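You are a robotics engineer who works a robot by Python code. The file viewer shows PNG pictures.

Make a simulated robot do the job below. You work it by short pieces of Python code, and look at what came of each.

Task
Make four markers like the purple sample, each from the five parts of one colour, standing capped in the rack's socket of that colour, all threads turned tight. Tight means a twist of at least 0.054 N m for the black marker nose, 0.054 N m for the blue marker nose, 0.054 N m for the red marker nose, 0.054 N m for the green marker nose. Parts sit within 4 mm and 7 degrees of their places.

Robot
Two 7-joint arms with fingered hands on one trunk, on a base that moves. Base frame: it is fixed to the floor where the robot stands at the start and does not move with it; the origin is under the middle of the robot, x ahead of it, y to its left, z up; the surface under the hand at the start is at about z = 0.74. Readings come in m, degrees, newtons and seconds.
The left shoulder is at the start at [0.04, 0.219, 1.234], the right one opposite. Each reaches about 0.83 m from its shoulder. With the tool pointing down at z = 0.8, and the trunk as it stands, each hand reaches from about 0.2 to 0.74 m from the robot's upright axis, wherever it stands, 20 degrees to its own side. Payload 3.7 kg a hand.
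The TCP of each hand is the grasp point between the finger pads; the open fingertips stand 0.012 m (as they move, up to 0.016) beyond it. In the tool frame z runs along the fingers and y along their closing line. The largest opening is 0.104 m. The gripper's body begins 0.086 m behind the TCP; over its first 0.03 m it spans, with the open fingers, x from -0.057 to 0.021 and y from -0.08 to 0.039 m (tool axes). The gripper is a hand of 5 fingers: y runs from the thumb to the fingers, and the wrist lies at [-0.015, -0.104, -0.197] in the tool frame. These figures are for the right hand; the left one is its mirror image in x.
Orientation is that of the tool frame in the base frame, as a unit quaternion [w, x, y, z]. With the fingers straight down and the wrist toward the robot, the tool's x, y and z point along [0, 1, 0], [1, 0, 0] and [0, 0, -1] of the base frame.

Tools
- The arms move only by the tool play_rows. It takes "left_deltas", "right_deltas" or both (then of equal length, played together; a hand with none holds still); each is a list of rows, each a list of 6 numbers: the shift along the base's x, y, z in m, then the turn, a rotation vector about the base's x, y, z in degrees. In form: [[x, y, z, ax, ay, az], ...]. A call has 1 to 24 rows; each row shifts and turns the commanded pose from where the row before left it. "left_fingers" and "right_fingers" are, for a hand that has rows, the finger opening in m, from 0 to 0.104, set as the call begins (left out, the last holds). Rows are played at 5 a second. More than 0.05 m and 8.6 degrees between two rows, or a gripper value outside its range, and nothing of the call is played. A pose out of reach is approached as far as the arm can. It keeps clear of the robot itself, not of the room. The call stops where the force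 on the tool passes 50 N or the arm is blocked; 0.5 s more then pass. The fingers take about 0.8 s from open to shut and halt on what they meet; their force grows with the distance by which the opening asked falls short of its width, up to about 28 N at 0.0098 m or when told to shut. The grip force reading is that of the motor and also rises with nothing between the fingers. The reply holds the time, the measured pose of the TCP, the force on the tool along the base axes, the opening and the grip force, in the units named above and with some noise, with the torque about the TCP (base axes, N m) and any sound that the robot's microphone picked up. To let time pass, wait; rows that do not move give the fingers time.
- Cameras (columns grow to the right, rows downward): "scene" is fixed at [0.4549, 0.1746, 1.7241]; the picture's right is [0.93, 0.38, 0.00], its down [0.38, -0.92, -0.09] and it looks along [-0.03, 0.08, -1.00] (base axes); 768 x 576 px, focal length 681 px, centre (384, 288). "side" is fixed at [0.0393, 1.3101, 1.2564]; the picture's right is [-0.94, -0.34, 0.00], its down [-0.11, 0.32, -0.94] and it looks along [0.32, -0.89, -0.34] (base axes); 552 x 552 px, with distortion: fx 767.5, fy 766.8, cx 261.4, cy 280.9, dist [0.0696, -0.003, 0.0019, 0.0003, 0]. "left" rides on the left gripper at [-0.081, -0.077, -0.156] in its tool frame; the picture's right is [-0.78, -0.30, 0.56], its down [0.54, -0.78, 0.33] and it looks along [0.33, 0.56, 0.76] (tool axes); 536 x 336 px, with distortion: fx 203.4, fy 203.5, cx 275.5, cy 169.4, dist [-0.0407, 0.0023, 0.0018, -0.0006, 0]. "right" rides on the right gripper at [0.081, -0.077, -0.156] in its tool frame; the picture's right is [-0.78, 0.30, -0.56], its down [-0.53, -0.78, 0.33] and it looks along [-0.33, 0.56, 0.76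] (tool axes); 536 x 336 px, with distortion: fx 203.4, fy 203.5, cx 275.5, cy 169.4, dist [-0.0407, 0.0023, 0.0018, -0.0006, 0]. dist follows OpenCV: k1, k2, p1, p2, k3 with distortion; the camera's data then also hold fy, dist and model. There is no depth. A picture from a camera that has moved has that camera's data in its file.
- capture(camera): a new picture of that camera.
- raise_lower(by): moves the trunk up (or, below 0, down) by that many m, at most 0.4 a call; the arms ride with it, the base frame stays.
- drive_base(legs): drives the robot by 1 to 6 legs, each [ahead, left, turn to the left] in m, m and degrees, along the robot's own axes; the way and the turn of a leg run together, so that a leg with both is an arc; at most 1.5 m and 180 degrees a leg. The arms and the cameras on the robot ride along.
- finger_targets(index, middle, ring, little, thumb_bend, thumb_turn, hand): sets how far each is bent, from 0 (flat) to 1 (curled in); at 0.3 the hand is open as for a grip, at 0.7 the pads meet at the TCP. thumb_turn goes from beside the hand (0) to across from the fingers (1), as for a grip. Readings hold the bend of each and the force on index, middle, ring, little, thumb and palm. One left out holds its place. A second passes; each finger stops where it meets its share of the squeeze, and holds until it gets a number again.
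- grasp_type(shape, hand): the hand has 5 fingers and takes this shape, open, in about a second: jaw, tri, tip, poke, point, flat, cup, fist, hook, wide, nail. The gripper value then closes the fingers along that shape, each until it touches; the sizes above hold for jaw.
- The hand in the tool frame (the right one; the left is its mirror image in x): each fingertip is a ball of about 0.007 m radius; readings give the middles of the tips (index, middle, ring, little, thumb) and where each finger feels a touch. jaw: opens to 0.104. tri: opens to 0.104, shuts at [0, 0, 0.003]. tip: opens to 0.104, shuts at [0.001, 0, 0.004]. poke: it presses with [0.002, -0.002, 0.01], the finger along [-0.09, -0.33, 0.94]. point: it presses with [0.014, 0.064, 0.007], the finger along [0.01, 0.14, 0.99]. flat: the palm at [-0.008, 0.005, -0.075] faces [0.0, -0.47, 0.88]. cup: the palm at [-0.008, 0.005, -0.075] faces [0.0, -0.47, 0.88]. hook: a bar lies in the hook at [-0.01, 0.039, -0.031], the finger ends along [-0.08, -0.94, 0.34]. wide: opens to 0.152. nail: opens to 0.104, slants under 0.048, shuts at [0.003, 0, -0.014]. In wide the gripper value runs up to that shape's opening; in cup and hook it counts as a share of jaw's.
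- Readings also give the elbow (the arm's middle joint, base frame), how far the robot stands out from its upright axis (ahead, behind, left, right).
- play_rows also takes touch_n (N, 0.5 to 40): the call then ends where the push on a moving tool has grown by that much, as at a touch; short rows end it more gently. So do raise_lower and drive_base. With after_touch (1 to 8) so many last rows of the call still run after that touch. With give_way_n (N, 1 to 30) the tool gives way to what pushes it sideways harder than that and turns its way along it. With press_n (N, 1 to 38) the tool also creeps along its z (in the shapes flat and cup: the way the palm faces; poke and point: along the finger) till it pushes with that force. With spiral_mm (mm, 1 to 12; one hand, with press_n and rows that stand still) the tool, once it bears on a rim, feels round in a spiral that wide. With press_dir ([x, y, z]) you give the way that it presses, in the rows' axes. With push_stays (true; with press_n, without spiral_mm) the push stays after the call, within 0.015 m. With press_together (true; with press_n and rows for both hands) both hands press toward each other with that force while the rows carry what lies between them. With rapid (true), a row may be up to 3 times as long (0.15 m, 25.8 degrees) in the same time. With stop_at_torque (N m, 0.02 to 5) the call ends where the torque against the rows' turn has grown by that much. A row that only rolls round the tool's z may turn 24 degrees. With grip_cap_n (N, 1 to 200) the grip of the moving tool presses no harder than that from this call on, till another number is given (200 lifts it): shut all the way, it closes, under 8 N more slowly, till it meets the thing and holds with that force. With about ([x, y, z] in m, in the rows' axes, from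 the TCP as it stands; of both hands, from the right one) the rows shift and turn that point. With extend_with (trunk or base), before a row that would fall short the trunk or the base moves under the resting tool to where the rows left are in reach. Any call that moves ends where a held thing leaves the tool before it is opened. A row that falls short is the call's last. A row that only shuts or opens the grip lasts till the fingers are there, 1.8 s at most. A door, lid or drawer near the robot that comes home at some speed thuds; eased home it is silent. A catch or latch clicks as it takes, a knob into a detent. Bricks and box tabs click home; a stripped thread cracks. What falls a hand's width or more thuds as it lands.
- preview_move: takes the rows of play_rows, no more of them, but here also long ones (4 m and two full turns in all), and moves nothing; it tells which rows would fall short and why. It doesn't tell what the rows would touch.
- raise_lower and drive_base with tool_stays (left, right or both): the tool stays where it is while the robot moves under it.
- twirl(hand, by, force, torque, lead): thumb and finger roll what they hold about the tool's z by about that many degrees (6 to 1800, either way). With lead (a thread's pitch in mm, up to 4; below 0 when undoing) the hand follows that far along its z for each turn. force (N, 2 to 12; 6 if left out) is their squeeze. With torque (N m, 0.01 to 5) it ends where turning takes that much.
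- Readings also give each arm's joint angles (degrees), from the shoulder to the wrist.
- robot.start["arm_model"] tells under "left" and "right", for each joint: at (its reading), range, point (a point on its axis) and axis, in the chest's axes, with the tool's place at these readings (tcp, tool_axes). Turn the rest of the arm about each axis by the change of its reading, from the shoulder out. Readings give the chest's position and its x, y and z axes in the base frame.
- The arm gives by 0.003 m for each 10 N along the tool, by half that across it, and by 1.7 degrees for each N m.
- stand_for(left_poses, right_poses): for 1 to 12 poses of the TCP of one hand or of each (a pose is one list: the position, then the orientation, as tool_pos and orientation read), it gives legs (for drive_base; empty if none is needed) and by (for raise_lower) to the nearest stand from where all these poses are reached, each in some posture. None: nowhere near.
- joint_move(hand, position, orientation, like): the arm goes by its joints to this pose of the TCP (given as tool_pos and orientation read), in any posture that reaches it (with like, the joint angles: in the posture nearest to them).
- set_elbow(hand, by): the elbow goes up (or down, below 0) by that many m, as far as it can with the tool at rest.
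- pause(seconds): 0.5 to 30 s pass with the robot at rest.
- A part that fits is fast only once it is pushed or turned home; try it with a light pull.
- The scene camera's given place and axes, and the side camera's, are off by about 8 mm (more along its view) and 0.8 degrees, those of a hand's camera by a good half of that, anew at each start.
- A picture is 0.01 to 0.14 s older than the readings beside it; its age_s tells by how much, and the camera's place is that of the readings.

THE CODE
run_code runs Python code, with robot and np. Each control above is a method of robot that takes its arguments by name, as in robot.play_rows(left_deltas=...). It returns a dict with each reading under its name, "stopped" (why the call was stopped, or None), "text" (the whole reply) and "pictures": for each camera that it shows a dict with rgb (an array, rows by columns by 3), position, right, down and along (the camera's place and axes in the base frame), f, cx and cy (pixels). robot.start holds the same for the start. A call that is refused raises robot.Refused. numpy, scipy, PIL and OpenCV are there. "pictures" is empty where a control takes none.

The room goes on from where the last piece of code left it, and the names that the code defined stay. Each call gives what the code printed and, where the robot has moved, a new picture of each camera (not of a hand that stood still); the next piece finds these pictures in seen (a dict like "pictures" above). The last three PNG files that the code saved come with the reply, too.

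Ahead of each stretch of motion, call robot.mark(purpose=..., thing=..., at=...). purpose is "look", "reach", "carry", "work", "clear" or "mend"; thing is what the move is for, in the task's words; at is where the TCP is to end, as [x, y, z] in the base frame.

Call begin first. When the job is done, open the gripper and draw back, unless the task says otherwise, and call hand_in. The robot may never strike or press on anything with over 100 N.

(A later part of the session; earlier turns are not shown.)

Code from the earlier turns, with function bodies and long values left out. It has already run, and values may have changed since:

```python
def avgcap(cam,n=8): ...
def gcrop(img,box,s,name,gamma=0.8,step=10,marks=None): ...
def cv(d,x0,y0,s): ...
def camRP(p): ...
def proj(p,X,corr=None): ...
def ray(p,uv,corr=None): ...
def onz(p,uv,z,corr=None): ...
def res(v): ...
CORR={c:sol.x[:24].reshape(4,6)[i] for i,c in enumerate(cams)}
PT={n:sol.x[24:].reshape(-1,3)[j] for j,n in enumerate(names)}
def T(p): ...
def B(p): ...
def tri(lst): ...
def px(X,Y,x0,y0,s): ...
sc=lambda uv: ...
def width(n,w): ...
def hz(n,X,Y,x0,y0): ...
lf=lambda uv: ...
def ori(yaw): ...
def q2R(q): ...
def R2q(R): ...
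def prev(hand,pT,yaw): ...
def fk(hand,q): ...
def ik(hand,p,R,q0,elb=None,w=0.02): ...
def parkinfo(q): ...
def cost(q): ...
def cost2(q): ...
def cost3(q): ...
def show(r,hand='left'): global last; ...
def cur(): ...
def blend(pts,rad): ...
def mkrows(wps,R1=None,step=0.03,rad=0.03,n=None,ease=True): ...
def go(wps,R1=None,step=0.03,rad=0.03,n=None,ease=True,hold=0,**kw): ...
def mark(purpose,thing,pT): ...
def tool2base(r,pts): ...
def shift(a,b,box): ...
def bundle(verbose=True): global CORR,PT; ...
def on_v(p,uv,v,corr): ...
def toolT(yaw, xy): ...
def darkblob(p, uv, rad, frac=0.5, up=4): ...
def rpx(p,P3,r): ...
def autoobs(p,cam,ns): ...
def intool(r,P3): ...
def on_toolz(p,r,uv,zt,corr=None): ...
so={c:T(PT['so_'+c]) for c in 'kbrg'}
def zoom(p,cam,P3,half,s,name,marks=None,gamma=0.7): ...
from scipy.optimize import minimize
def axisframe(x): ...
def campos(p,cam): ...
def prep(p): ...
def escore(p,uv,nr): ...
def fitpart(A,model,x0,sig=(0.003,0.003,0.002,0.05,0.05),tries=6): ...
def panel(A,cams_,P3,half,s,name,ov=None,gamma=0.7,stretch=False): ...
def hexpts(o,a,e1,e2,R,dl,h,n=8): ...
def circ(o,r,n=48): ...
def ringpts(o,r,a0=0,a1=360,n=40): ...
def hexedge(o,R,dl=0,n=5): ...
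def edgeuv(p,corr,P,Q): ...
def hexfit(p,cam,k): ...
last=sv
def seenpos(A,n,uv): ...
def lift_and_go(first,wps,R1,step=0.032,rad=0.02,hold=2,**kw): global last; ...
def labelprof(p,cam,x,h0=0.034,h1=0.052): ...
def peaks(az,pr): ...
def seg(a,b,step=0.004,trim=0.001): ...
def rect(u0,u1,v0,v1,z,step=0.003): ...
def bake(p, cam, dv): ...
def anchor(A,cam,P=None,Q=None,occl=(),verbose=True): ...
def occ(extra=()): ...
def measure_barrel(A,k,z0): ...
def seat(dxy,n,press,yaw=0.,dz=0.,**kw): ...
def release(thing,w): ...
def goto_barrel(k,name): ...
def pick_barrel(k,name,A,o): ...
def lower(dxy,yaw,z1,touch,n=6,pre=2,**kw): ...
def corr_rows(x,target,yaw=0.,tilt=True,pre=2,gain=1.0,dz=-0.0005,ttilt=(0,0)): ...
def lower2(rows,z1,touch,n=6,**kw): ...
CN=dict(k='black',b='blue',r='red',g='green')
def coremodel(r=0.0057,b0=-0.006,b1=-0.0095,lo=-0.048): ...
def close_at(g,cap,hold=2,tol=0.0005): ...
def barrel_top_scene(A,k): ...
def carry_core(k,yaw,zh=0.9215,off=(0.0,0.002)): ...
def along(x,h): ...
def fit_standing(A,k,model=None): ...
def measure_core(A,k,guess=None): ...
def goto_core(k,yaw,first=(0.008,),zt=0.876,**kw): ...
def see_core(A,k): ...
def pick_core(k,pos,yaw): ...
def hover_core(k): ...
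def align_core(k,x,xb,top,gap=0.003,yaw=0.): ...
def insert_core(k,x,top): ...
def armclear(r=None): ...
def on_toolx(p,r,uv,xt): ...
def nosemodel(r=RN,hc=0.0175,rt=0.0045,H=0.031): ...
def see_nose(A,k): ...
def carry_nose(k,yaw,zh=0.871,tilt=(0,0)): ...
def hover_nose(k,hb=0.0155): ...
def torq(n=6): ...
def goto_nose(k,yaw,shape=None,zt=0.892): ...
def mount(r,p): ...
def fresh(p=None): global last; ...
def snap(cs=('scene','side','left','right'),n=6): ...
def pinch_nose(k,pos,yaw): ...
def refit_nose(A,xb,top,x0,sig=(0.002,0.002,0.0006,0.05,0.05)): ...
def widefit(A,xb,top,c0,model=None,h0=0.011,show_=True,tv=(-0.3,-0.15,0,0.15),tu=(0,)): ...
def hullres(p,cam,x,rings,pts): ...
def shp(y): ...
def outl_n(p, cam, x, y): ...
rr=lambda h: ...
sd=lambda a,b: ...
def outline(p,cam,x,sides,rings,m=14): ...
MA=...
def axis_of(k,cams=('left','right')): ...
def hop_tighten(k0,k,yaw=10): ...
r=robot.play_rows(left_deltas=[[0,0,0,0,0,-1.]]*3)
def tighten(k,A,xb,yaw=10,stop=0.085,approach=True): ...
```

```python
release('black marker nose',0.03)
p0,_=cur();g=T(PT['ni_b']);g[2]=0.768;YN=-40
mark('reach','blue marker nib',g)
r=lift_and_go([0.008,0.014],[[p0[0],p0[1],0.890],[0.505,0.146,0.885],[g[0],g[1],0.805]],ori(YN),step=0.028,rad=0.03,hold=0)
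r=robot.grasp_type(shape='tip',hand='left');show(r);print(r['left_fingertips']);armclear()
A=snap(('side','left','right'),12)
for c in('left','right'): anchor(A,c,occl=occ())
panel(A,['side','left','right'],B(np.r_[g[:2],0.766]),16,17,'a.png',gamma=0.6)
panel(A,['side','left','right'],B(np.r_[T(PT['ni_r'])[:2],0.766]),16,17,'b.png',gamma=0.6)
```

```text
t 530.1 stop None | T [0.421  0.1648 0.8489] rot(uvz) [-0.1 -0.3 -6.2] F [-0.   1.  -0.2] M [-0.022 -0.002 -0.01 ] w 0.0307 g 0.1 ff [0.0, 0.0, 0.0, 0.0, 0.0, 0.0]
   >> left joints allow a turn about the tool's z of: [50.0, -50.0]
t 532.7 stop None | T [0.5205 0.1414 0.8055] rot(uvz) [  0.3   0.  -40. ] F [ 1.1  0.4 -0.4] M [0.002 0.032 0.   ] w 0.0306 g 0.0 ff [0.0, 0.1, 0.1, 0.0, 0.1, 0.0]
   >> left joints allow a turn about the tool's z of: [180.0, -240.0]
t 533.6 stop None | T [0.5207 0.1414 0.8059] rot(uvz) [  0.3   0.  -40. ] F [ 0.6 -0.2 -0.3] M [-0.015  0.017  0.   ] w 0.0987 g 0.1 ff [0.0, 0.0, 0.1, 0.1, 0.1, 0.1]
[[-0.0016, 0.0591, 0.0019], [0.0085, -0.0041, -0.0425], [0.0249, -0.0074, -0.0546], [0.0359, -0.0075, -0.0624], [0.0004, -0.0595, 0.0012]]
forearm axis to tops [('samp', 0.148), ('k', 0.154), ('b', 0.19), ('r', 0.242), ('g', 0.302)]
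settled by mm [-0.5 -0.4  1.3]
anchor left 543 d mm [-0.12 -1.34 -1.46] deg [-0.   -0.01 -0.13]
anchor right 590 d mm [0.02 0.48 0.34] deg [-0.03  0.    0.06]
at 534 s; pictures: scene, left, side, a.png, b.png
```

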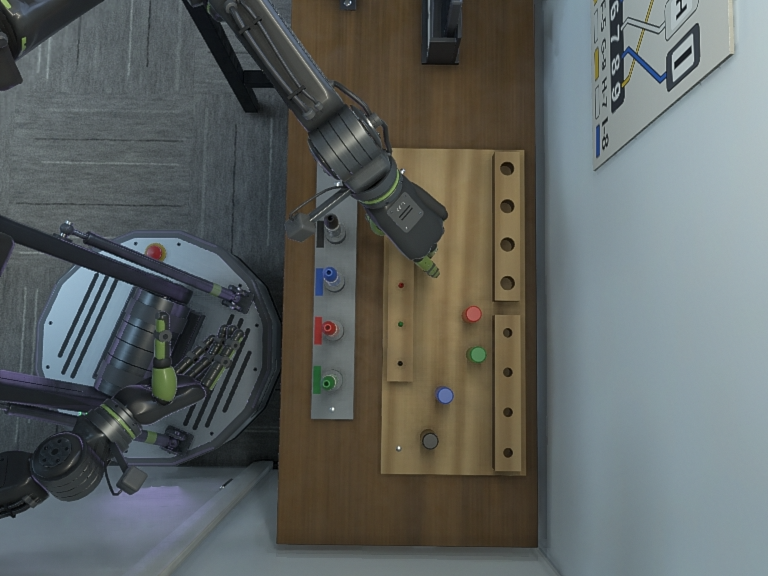

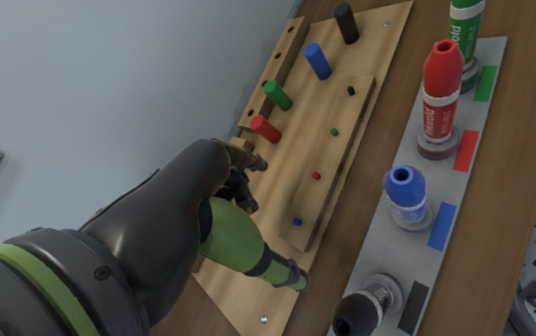

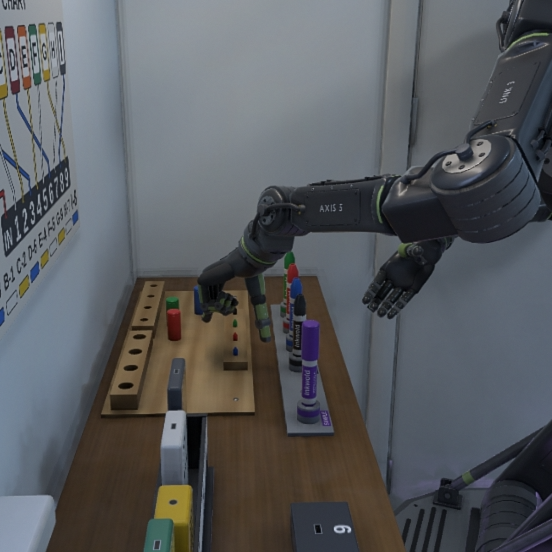

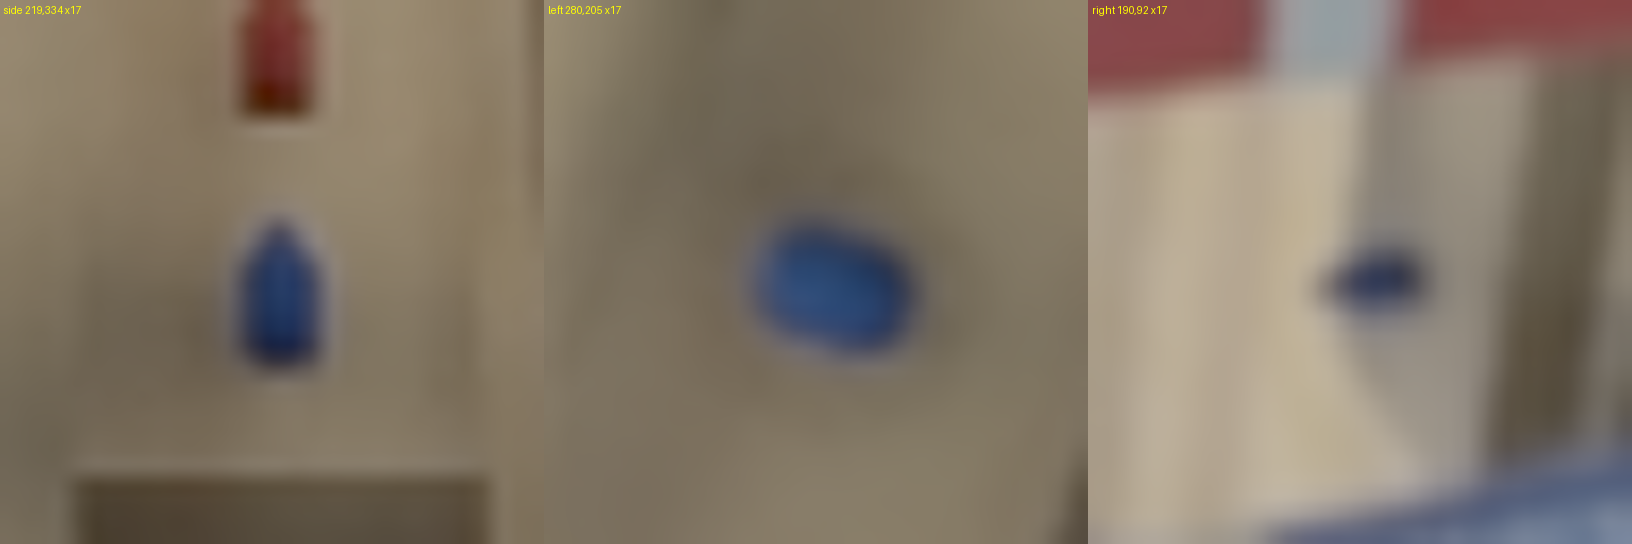

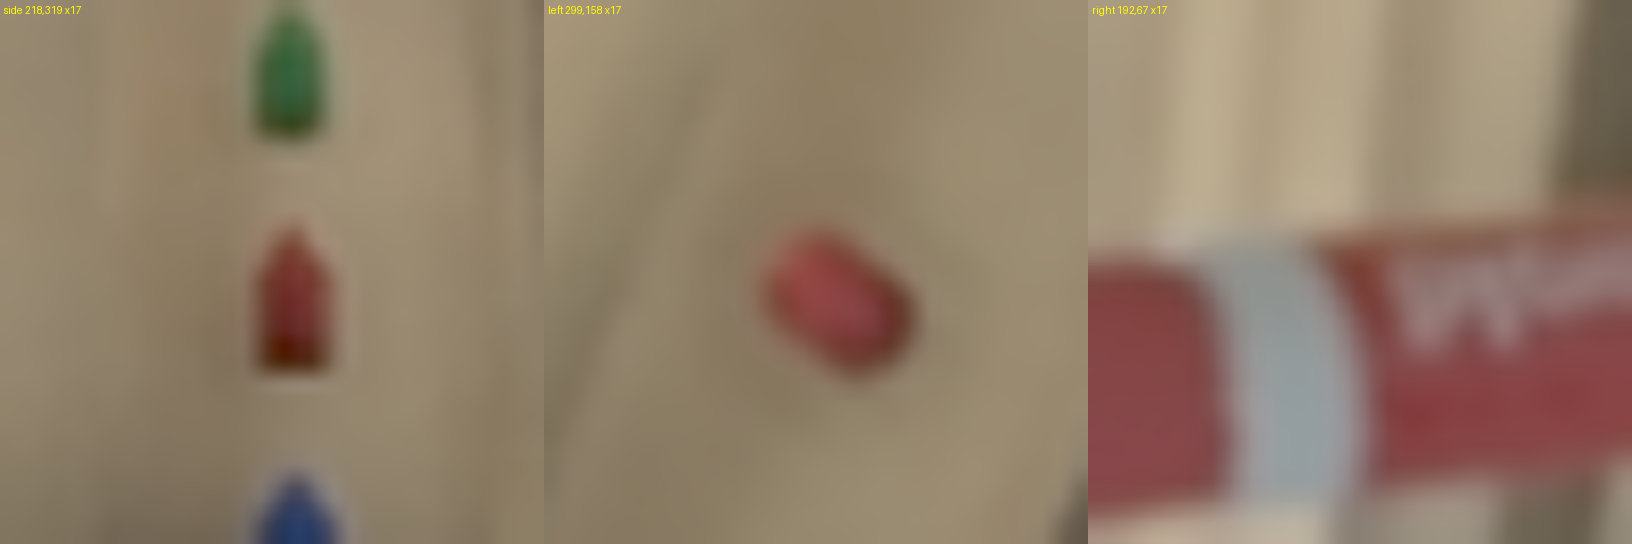

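```python
ZH=0.7595;RB=0.0036
NB={'side':([(0.001,RB,0.007,RB),(0.0085,0.0032,0.0125,0.0010)],[(0.0,RB,-60,60)]),
    'left':([(0.001,RB,0.007,RB)],[(0.0,RB,-70,70)]),
    'right':([(0.001,RB,0.007,RB),(0.0085,0.0032,0.0125,0.0010)],[(0.0,RB,-60,60)])}
def see_nib(A,k,cams=('side','left'),name='a.png'):
    base=T(PT['ni_'+k])
    def f(y): return -sum(escore(A[c],*outline(A[c],c,[base[0]+y[0]*1e-3,base[1]+y[1]*1e-3,ZH,0,0],*NB[c])) for c in cams)
    b=min((minimize(f,y0,method='Nelder-Mead',options=dict(initial_simplex=np.array(y0)+np.vstack([np.zeros(2),np.eye(2)*0.5]))) for y0 in [(0,0),(1,1),(-1,1),(1,-1),(-1,-1),(0,2),(0,-2)]),key=lambda s:s.fun)
    pos=np.array([base[0]+b.x[0]*1e-3,base[1]+b.x[1]*1e-3,ZH]);print('nib seen at',b.x.round(2),pos)
    tips=tool2base(last,last['left_fingertips'])[[0,4]]
    ov={c:[((255,0,255),outline(A[c],c,np.r_[pos,0,0],*NB[c])[0]),((255,255,0),proj(A[c],tips,CORR[c]))] for c in NB}
    panel(A,['side','left','right'],B(pos+[0,0,0.008]),24,11,name,ov,gamma=0.6);return pos
fresh(A['left'])
for c in (('left',),('side','left','right')): pos=see_nib(A,'b',c)
PINCH=(0.0003,-0.0010)
g=pos-toolT(YN,PINCH);g[2]=0.776
r=go([g],ori(YN),n=5,left_fingers=0.02)
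r=robot.play_rows(left_deltas=[[0,0,-0.0015,0,0,0]]*4,touch_n=1.5);show(r);print(r['left_fingertips'])
A=snap(('side','left','right'),12)
for c in('left','right'): anchor(A,c,occl=occ())
fresh(A['left']);pos=see_nib(A,'b',('left',),'b.png');print('in tool',intool(last,B(pos+[0,0,0.008]))*1000)
```

```text
settled by mm [-0.1 -1.6 -1.4]
nib seen at [0.83 0.44] [0.5188 0.1429 0.7595]
nib seen at [0.38 0.37] [0.5184 0.1429 0.7595]
t 535.1 stop None | T [0.5179 0.1444 0.7752] rot(uvz) [  0.3   0.  -40. ] F [-0.2  0.4 -0.3] M [ 0.002 -0.022  0.   ] w 0.0234 g 1.9 ff [0.1, 0.0, 0.1, 0.0, 0.1, 0.1]
   >> left joints allow a turn about the tool's z of: [180.0, -230.0]
t 536.3 stop stopped in row 3 (left hand): the force on the tool changed by as much as was asked; the commanded pose now lies on the row's line, as far along as the tool got | T [0.5169 0.1448 0.7743] rot(uvz) [  0.3   0.  -40. ] F [ 0.2 -0.6  0.2] M [ 0.024 -0.02   0.01 ] w 0.0182 g 0.1 ff [0.1, 0.0, 0.0, 0.0, 0.0, 0.0]
   >> left joints allow a turn about the tool's z of: [180.0, -230.0]
   >> stopped in row 3 (left hand): the force on the tool changed by as much as was asked; the commanded pose now lies on the row's line, as far along as the tool got
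[[-0.0004, 0.018, 0.0047], [0.0099, -0.0035, -0.0466], [0.0249, -0.0074, -0.0546], [0.0359, -0.0075, -0.0624], [0.001, -0.0193, 0.003]]
settled by mm [ 1.8  0.7 -0.2]
anchor left 494 d mm [ 0.44 -0.77  0.26] deg [-0.05  0.02 -0.03]
anchor right 590 d mm [0.11 0.56 0.31] deg [-0.03  0.    0.05]
settled by mm [ 0.4 -1.   0.2]
nib seen at [3.18 2.95] [0.5212 0.1454 0.7595]
in tool [2.0274 0.9896 6.8579]
at 536 s; pictures: scene, left, side, a.png, b.png
```

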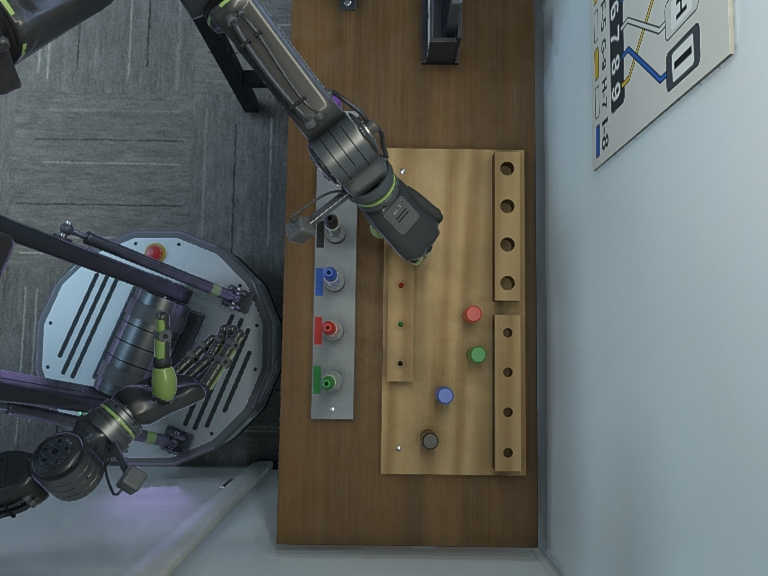

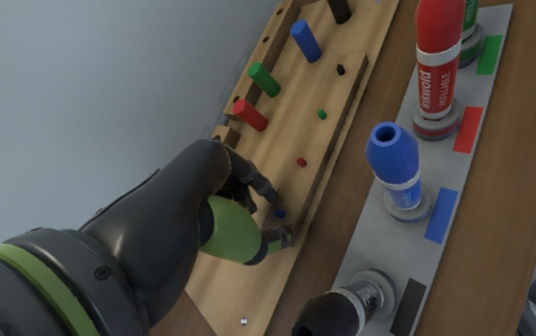

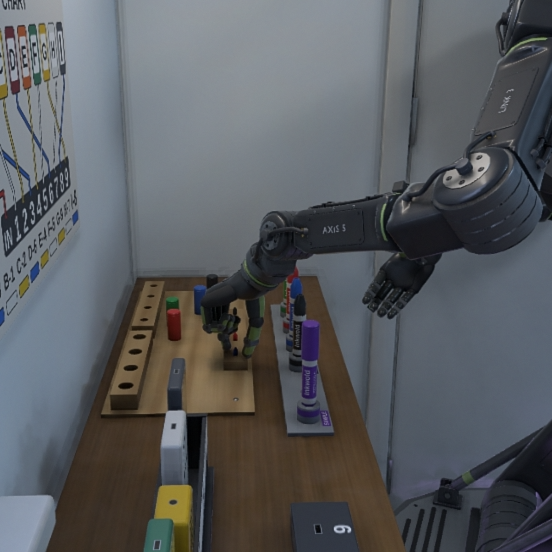

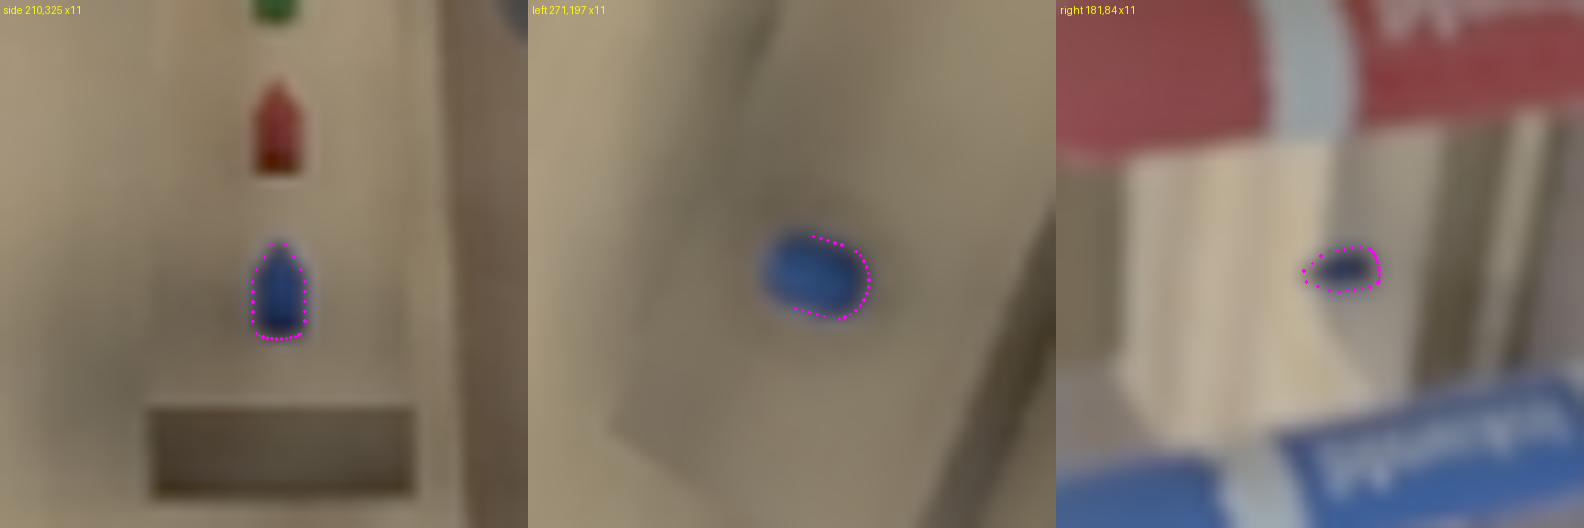

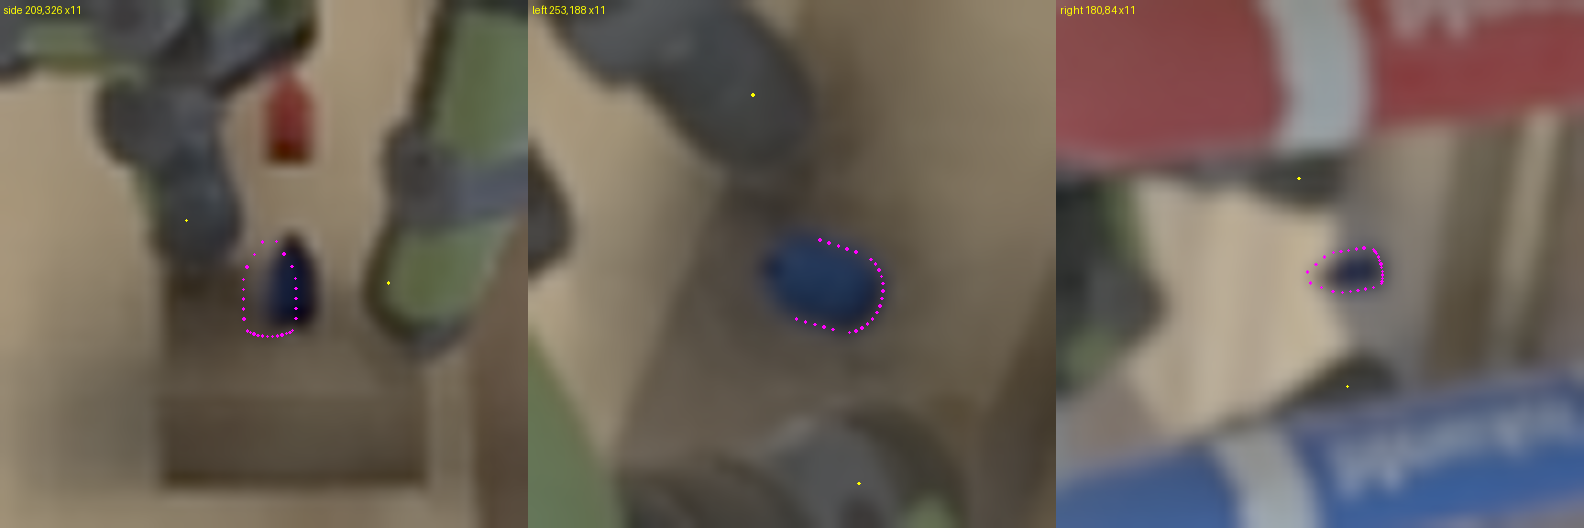

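```python
d=B(np.array([0.0015,-0.0013,-0.0008]))
r=robot.play_rows(left_deltas=[[float(v) for v in d]+[0,0,0]]+[[0.]*6]*3,press_n=1.5);show(r);print(r['left_fingertips'])
r=robot.play_rows(left_deltas=[[0.]*6]*5,left_fingers=0.0,grip_cap_n=6);show(r);print(r['left_fingertips'])
A=snap(('side','left','right'),12)
last=r
panel(A,['side','left','right'],B(np.array([0.5184,0.1429,0.767])),24,11,'a.png',gamma=0.5)
```

```text
t 537.6 stop None | T [0.5194 0.1427 0.7729] rot(uvz) [  0.3   0.  -40. ] F [-0.5 -0.5  0. ] M [0.013 0.006 0.02 ] w 0.021 g 0.1 ff [0.1, 0.0, 0.1, 0.0, 1.1, 0.0]
   >> left joints allow a turn about the tool's z of: [180.0, -230.0]
[[-0.0007, 0.0173, 0.003], [0.0099, -0.0035, -0.0466], [0.0249, -0.0074, -0.0546], [0.0359, -0.0075, -0.0624], [0.001, -0.0193, 0.003]]
t 539.8 stop None | T [0.52   0.1429 0.7734] rot(uvz) [  0.3  -0.1 -40. ] F [-0.1  0.8  2.5] M [-0.024 -0.034  0.   ] w 0.0003 g 6.6 ff [9.6, 0.0, 0.0, 0.0, 6.6, 0.1]
   >> left joints allow a turn about the tool's z of: [180.0, -230.0]
[[-0.0017, 0.0081, 0.0049], [0.0074, -0.004, -0.058], [0.0249, -0.0058, -0.0645], [0.0359, -0.0058, -0.0697], [0.0003, -0.0095, 0.0032]]
settled by mm [-1.5  2.4  1.4]
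at 540 s; pictures: scene, left, side, a.png
```

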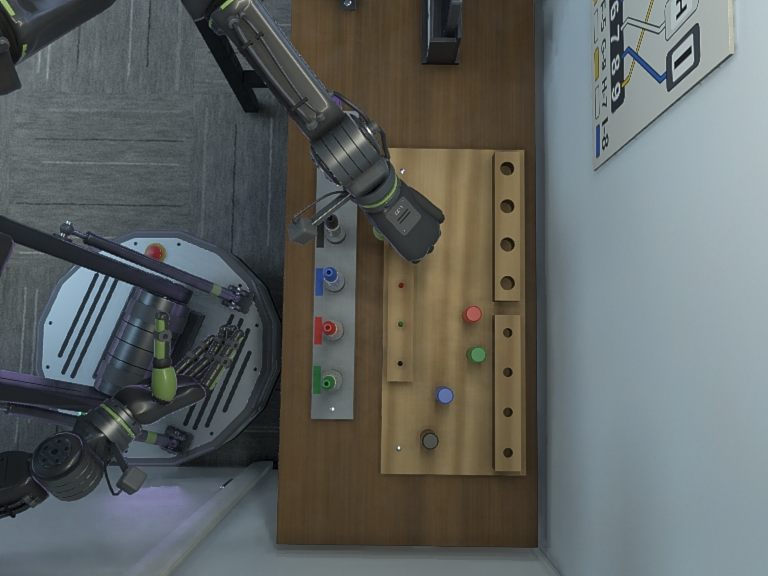

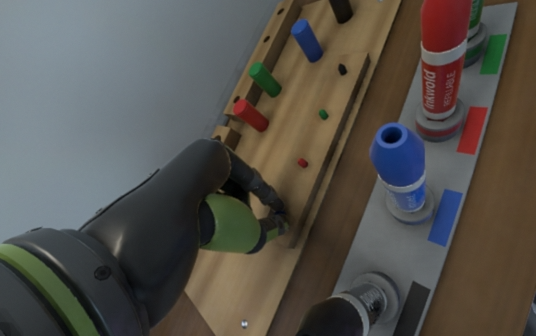

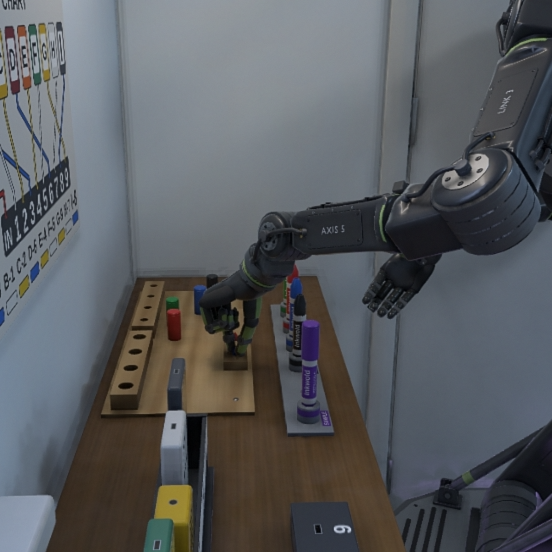

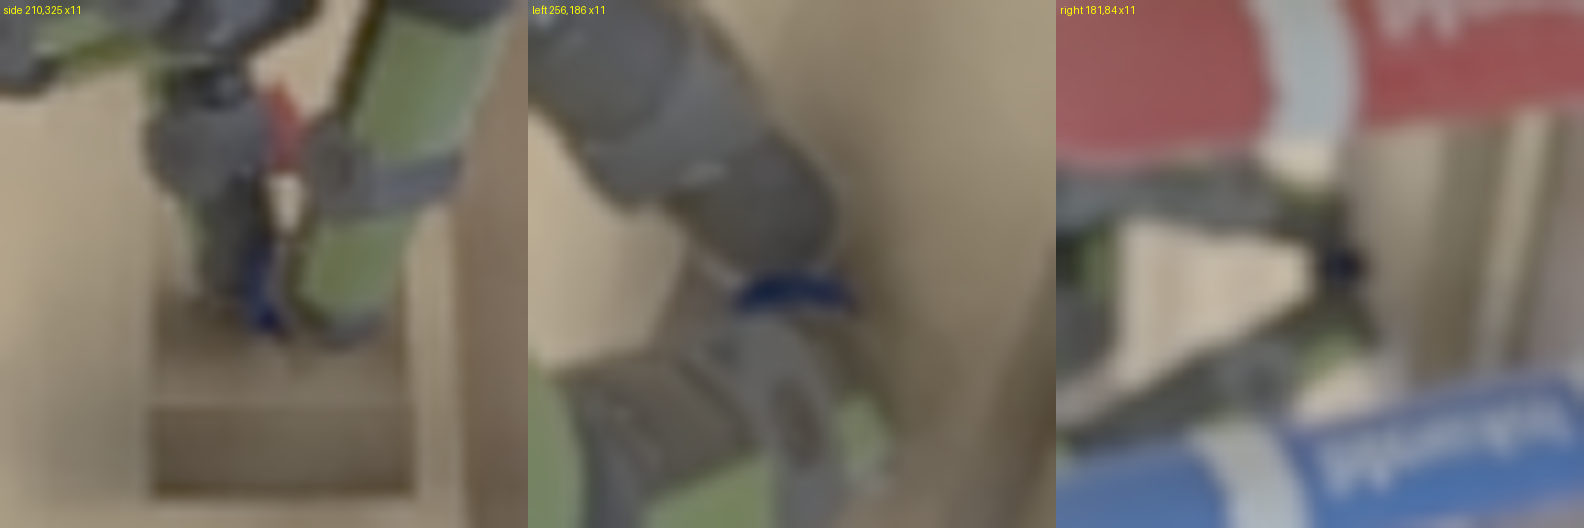

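```python
mark('carry','blue marker nib',[so['b'][0],so['b'][1],0.878])
r=robot.play_rows(left_deltas=[[0,0,d,0,0,0] for d in (0.003,0.005,0.008,0.010,0.012,0.010)]+[[0.]*6]);show(r);print(r['left_fingertips'])
A=snap(('side','left','right'),12)
last=r
panel(A,['side','left','right'],B(cur()[0]-[0,0,0.012]),24,11,'a.png',gamma=0.5)
```

```text
t 541.4 stop None | T [0.5192 0.1418 0.8189] rot(uvz) [  0.3   0.  -40. ] F [-0.3 -0.2  0. ] M [-0.034  0.024  0.   ] w 0.0003 g 3.6 ff [4.3, 0.0, 0.1, 0.0, 4.1, 0.1]
   >> left joints allow a turn about the tool's z of: [180.0, -160.0]
[[-0.0008, 0.0094, 0.0048], [0.0076, -0.0038, -0.0535], [0.0247, -0.005, -0.0618], [0.0355, -0.0073, -0.0666], [0.0003, -0.0095, 0.0032]]
settled by mm [-0.9  1.1  1. ]
at 541 s; pictures: scene, left, side, a.png
```

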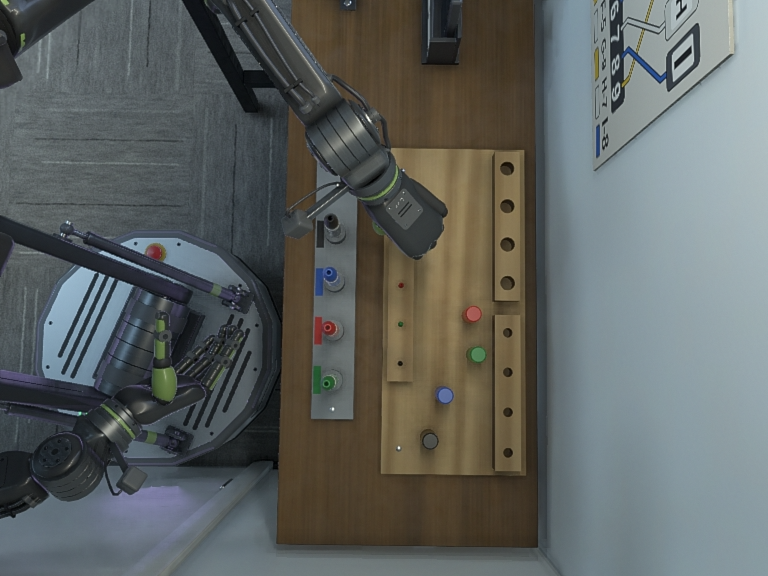

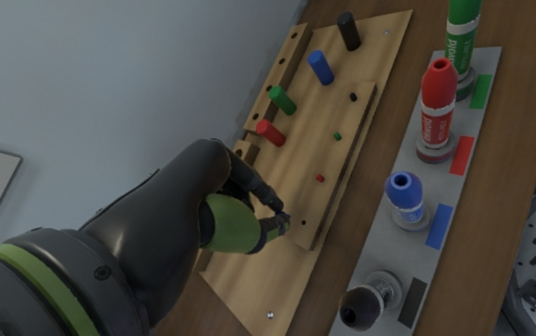

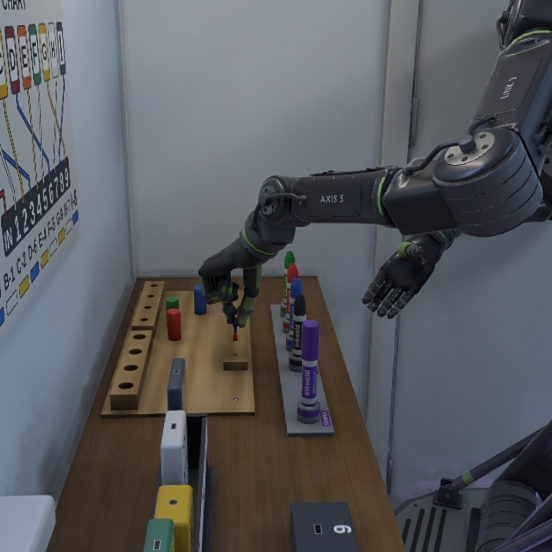

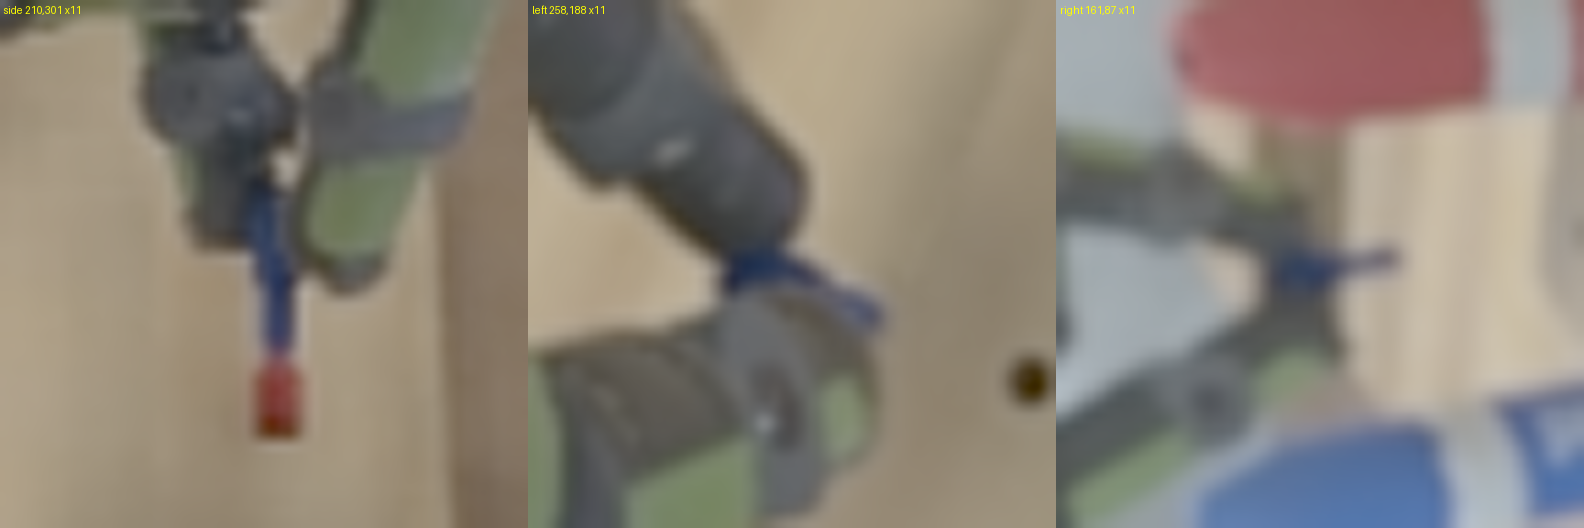

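```python
def carry_nib(k,yaw=-8,zh=0.897,first=(),off=(0.0,0.0)):
    p0,_=cur();tg=np.array([so[k][0],so[k][1],zh])-toolT(yaw,off)
    mark('carry',CN[k]+' marker nib',[tg[0],tg[1],0.878])
    dirv=(p0-tg)*[1,1,0];dirv/=np.linalg.norm(dirv)
    r=lift_and_go(list(first),[[p0[0],p0[1],0.87],tg+dirv*0.06+[0,0,0.014],tg+dirv*0.012+[0,0,0.012],tg],ori(yaw),step=0.026,rad=0.03);print(r['left_fingertips'],r['left_joint angles'])
carry_nib('b',off=(-0.0003,-0.0003))
A=snap(('side','left','right'),12)
for c in('left','right'): anchor(A,c,occl=occ())
xb=fit_standing(A,'b',{c:MA[c] for c in ('left','right')});hole=along(xb,0.1155)
panel(A,['side','left','right'],B(hole+[0,0,0.01]),24,11,'a.png',{c:[((255,255,0),outline(A[c],c,xb,[],[(0.1155,0.0025,-180,180),(0.1155,0.0046,-180,180)])[0])] for c in MA},gamma=0.55)
```

```text
t 543.7 stop None | T [0.4223 0.0959 0.8974] rot(uvz) [-0.3 -0.4 -8. ] F [-0.1  0.2 -0.8] M [ 0.03  -0.033  0.02 ] w 0.0012 g 3.0 ff [3.8, 0.1, 0.0, 0.1, 3.9, 0.0]
   >> left joints allow a turn about the tool's z of: [260.0, -30.0]
[[-0.0008, 0.0094, 0.0048], [0.008, -0.0027, -0.0541], [0.0247, -0.005, -0.0618], [0.0355, -0.0073, -0.0666], [0.0003, -0.0095, 0.0032]] [7.0, 52.7, -32.3, 138.7, 14.2, -89.5, 66.2]
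settled by mm [ 0.5 -0.5  1.9]
anchor left 581 d mm [-0.28 -0.55 -0.78] deg [-0.04  0.06 -0.05]
anchor right 589 d mm [-0.03  0.36  0.47] deg [-0.03  0.01  0.07]
barrel foot [0.4  0.19 0.63] top [-0.19  0.69  0.53] tilt [-0.36  0.31]
at 544 s; pictures: scene, left, side, a.png
```

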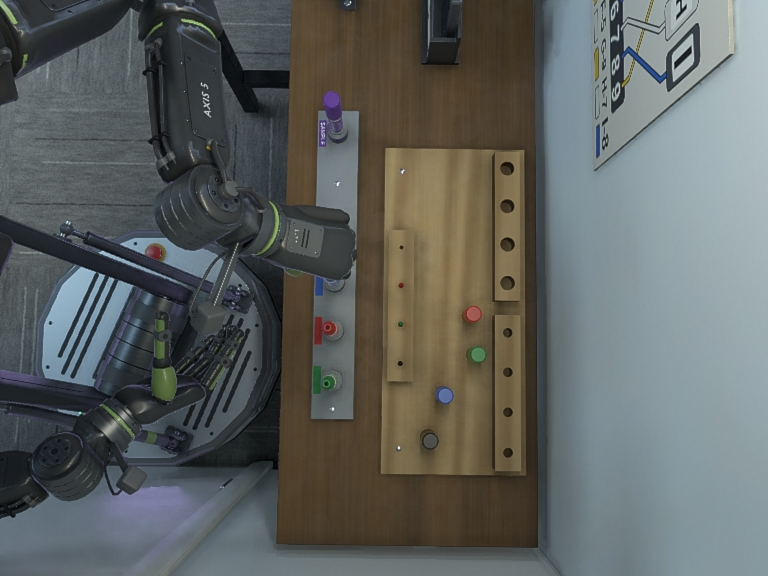

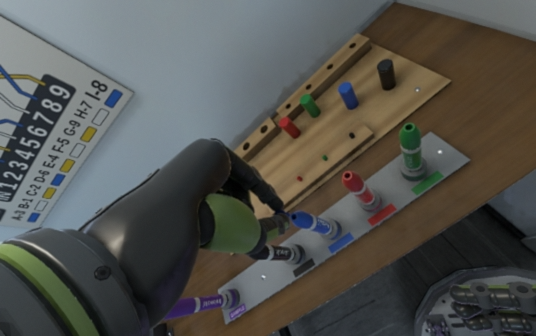

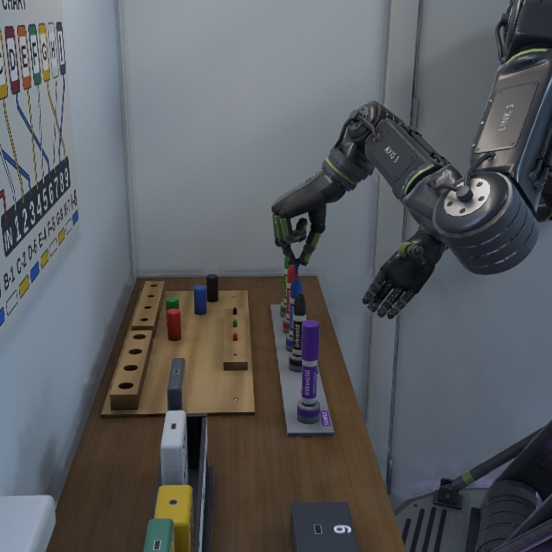

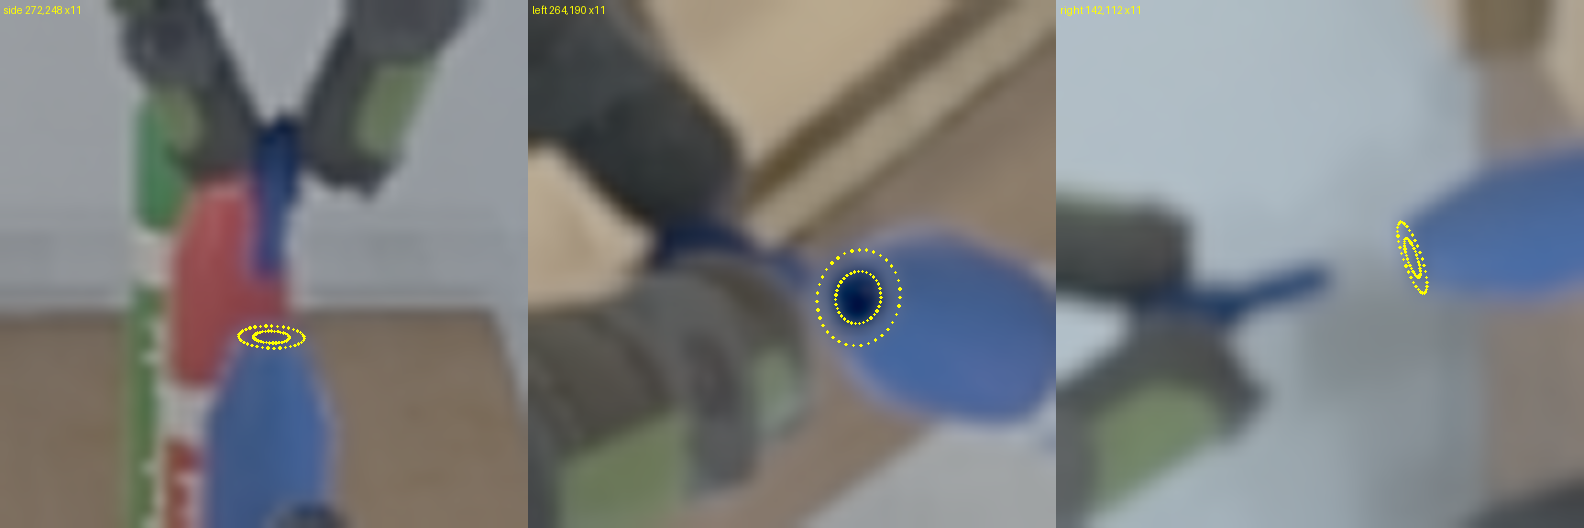

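```python
RS=0.0020;LS=0.0112
NH={'side':([(0.0005,RS,0.0100,RS),(LS+0.0005,RB,LS+0.004,RB)],[(0.0,RS,-50,50)]),
    'right':([(0.0005,RS,0.0100,RS)],[(0.0,RS,-50,50)])}
NHfull=([(0,RS,LS,RS),(LS,RB,LS+0.008,RB),(LS+0.008,RB,LS+0.013,0.0008)],[(0,RS,-80,80)])
def fit_nib(A,hole,xb,z0,model=None,name='a.png',c0=None):
    model=model or NH;best=None
    c0=hole[:2] if c0 is None else c0
    for du,dv in[(0,0),(1.5,0),(-1.5,0),(0,1.5),(0,-1.5),(0,3),(0,-3)]:
        xx=fitpart(A,model,[c0[0]+du*1e-3,c0[1]+dv*1e-3,z0,0,0],sig=(0.002,0.002,0.002,0.12,0.12),tries=2);s=sum(escore(A[c],*outline(A[c],c,xx,*model[c])) for c in model)
        if best is None or s>best[0]: best=(s,xx)
    x=best[1];print('nib foot - hole mm',((x[:3]-hole)*1000).round(2),'tilt',np.degrees(x[3:]).round(1),'head in tool',intool(last,B(along(x,LS+0.008)))*1000)
    ov={c:[((255,0,255),outline(A[c],c,x,*NHfull)[0]),((255,255,0),outline(A[c],c,xb,[(0.1047,rr(0.0195),0.1142,rr(0.029))],[(0.1155,0.0025,-180,180),(0.1155,0.0046,-180,180)])[0])] for c in MA}
    panel(A,['side','left','right'],B(0.5*(hole+along(x,0.012))),18,15,name,ov,gamma=0.55);return x
x=fit_nib(A,hole,xb,hole[2]+0.009)
```

```text
nib foot - hole mm [ 0.6   0.25 10.35] tilt [-2.  6.] head in tool [ 0.4754 -0.2386  5.4154]
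at 544 s; pictures: a.png
```

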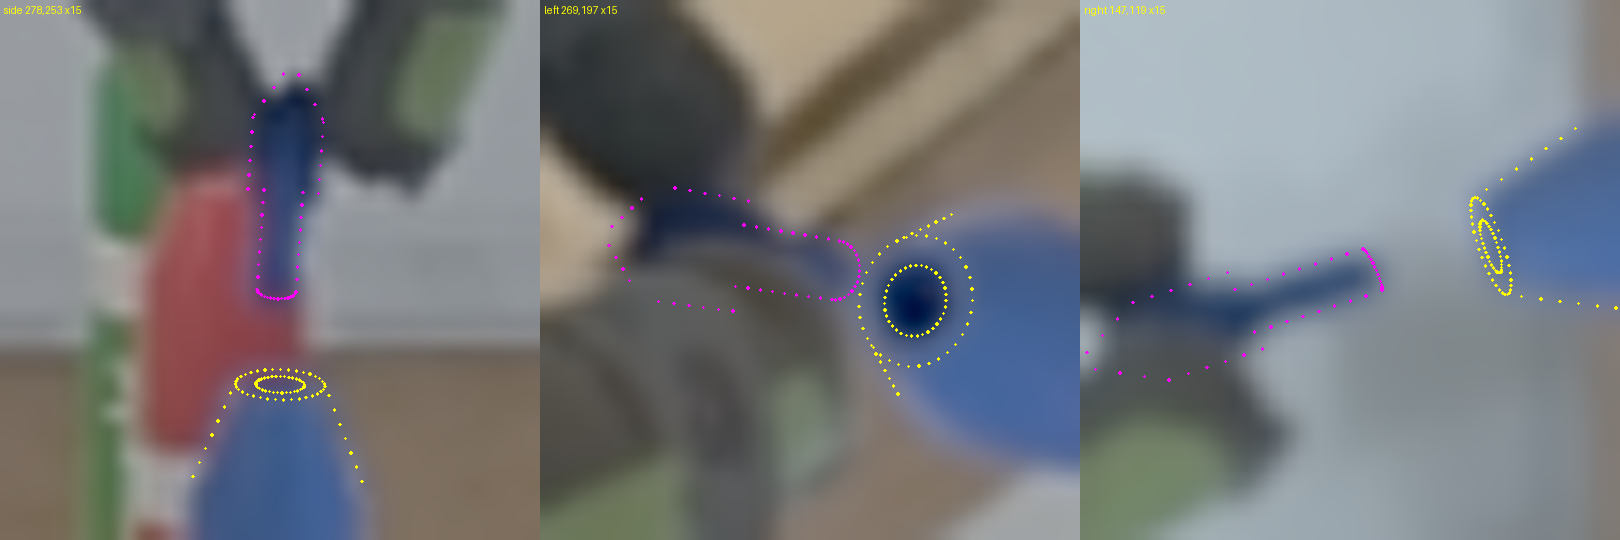

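```python
def axis_view(A,hole,zs=np.arange(-0.02,0.034,0.002),name='a.png',zc=0.008):
    P=np.array([B(hole+[0,0,z]) for z in zs])
    panel(A,['side','left','right'],B(hole+[0,0,zc]),18,15,name,{c:[((255,255,0),proj(A[c],P,CORR[c]))] for c in MA},gamma=0.55)
axis_view(A,hole)
print(T(campos(A['right'],'right')),T(campos(A['side'],'side')))
for d in ([0.001,0,0],[0,0.001,0],[0,0,0.001]): print(d,[(c,(proj(A[c],B(hole+d),CORR[c])-proj(A[c],B(hole),CORR[c])).round(2)) for c in MA])
```

```text
[ 0.2158 -0.1358  0.9378] [0.5205 1.2079 1.2598]
[0.001, 0, 0] [('side', array([[-0.65,  0.01]])), ('right', array([[-0.29, -0.5 ]])), ('left', array([[-0.42, -0.77]]))]
[0, 0.001, 0] [('side', array([[0.05, 0.22]])), ('right', array([[0.02, 0.5 ]])), ('left', array([[-0.71,  0.54]]))]
[0, 0, 0.001] [('side', array([[ 0.01, -0.61]])), ('right', array([[-0.74,  0.16]])), ('left', array([[-0.46, -0.16]]))]
at 544 s; pictures: a.png
```

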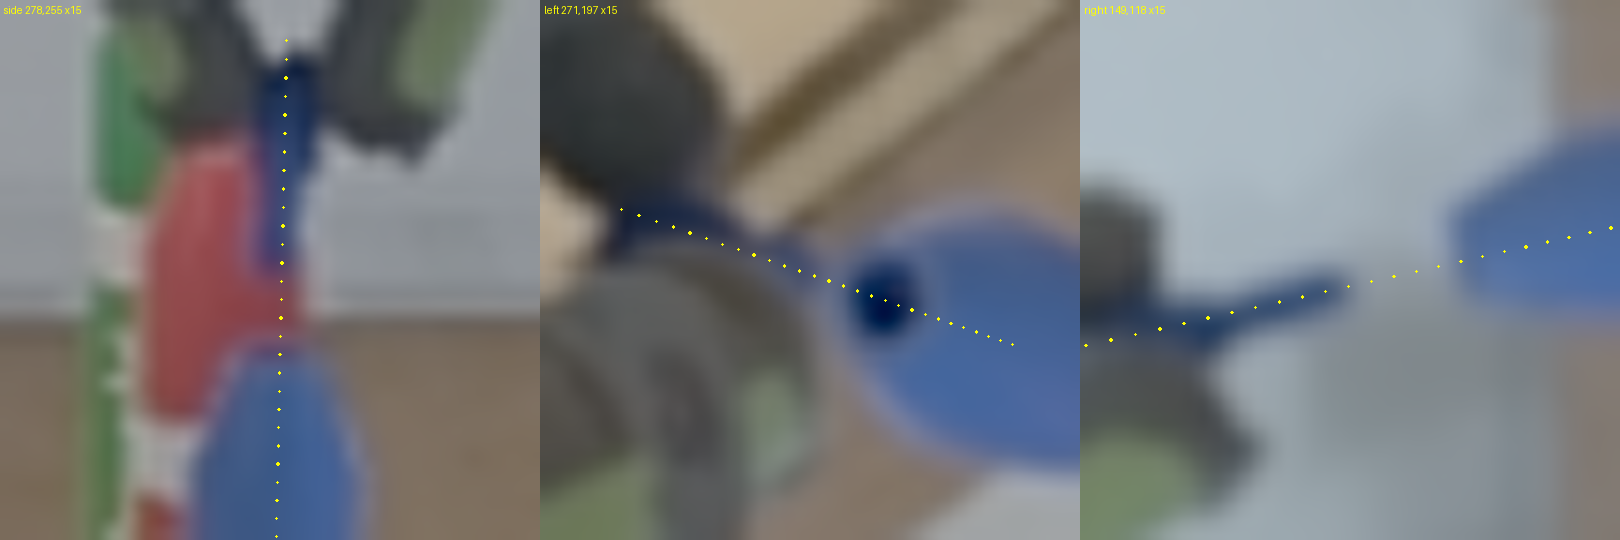

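```python
xx=np.r_[hole+[0.00025,-0.0003,0.0103],np.radians(-1.5),np.radians(3)]
rows=corr_rows(xx,hole,pre=3,dz=-0.0026)
r=robot.play_rows(left_deltas=rows+[[0.]*6]*2);show(r);print(r['left_fingertips'])
def look_nib(k,z0,cams=('left','right')):
    A=snap(('side','left','right'),12)
    for c in('left','right'): anchor(A,c,occl=occ(),verbose=False)
    xb=fit_standing(A,k,{c:MA[c] for c in cams});hole=along(xb,0.1155)
    x=fit_nib(A,hole,xb,hole[2]+z0);axis_view(A,hole,name='b.png',zc=0.005);return A,xb,hole,x
A,xb,hole,x=look_nib('b',0.0025)
```

```text
t 544.8 stop None | T [0.422  0.0929 0.8892] rot(uvz) [ 2.4  1.4 -8. ] F [-0.3  0.2 -0.4] M [-0.046  0.018  0.01 ] w 0.0012 g 3.1 ff [3.9, 0.0, 0.0, 0.0, 3.9, 0.0]
   >> left joints allow a turn about the tool's z of: [260.0, -20.0]
[[-0.0008, 0.0094, 0.0048], [0.008, -0.0027, -0.0541], [0.0247, -0.005, -0.0618], [0.0355, -0.0073, -0.0666], [-0.002, -0.0085, 0.0025]]
settled by mm [ 1.4 -0.1  0.6]
barrel foot [0.44 0.47 0.78] top [-0.69 -0.32  0.67] tilt [-0.69 -0.48]
nib foot - hole mm [ 0.98  1.44 -0.34] tilt [-1.6 -1.1] head in tool [ 0.1962 -0.7271  6.436 ]
at 545 s; pictures: scene, left, side, a.png, b.png
```

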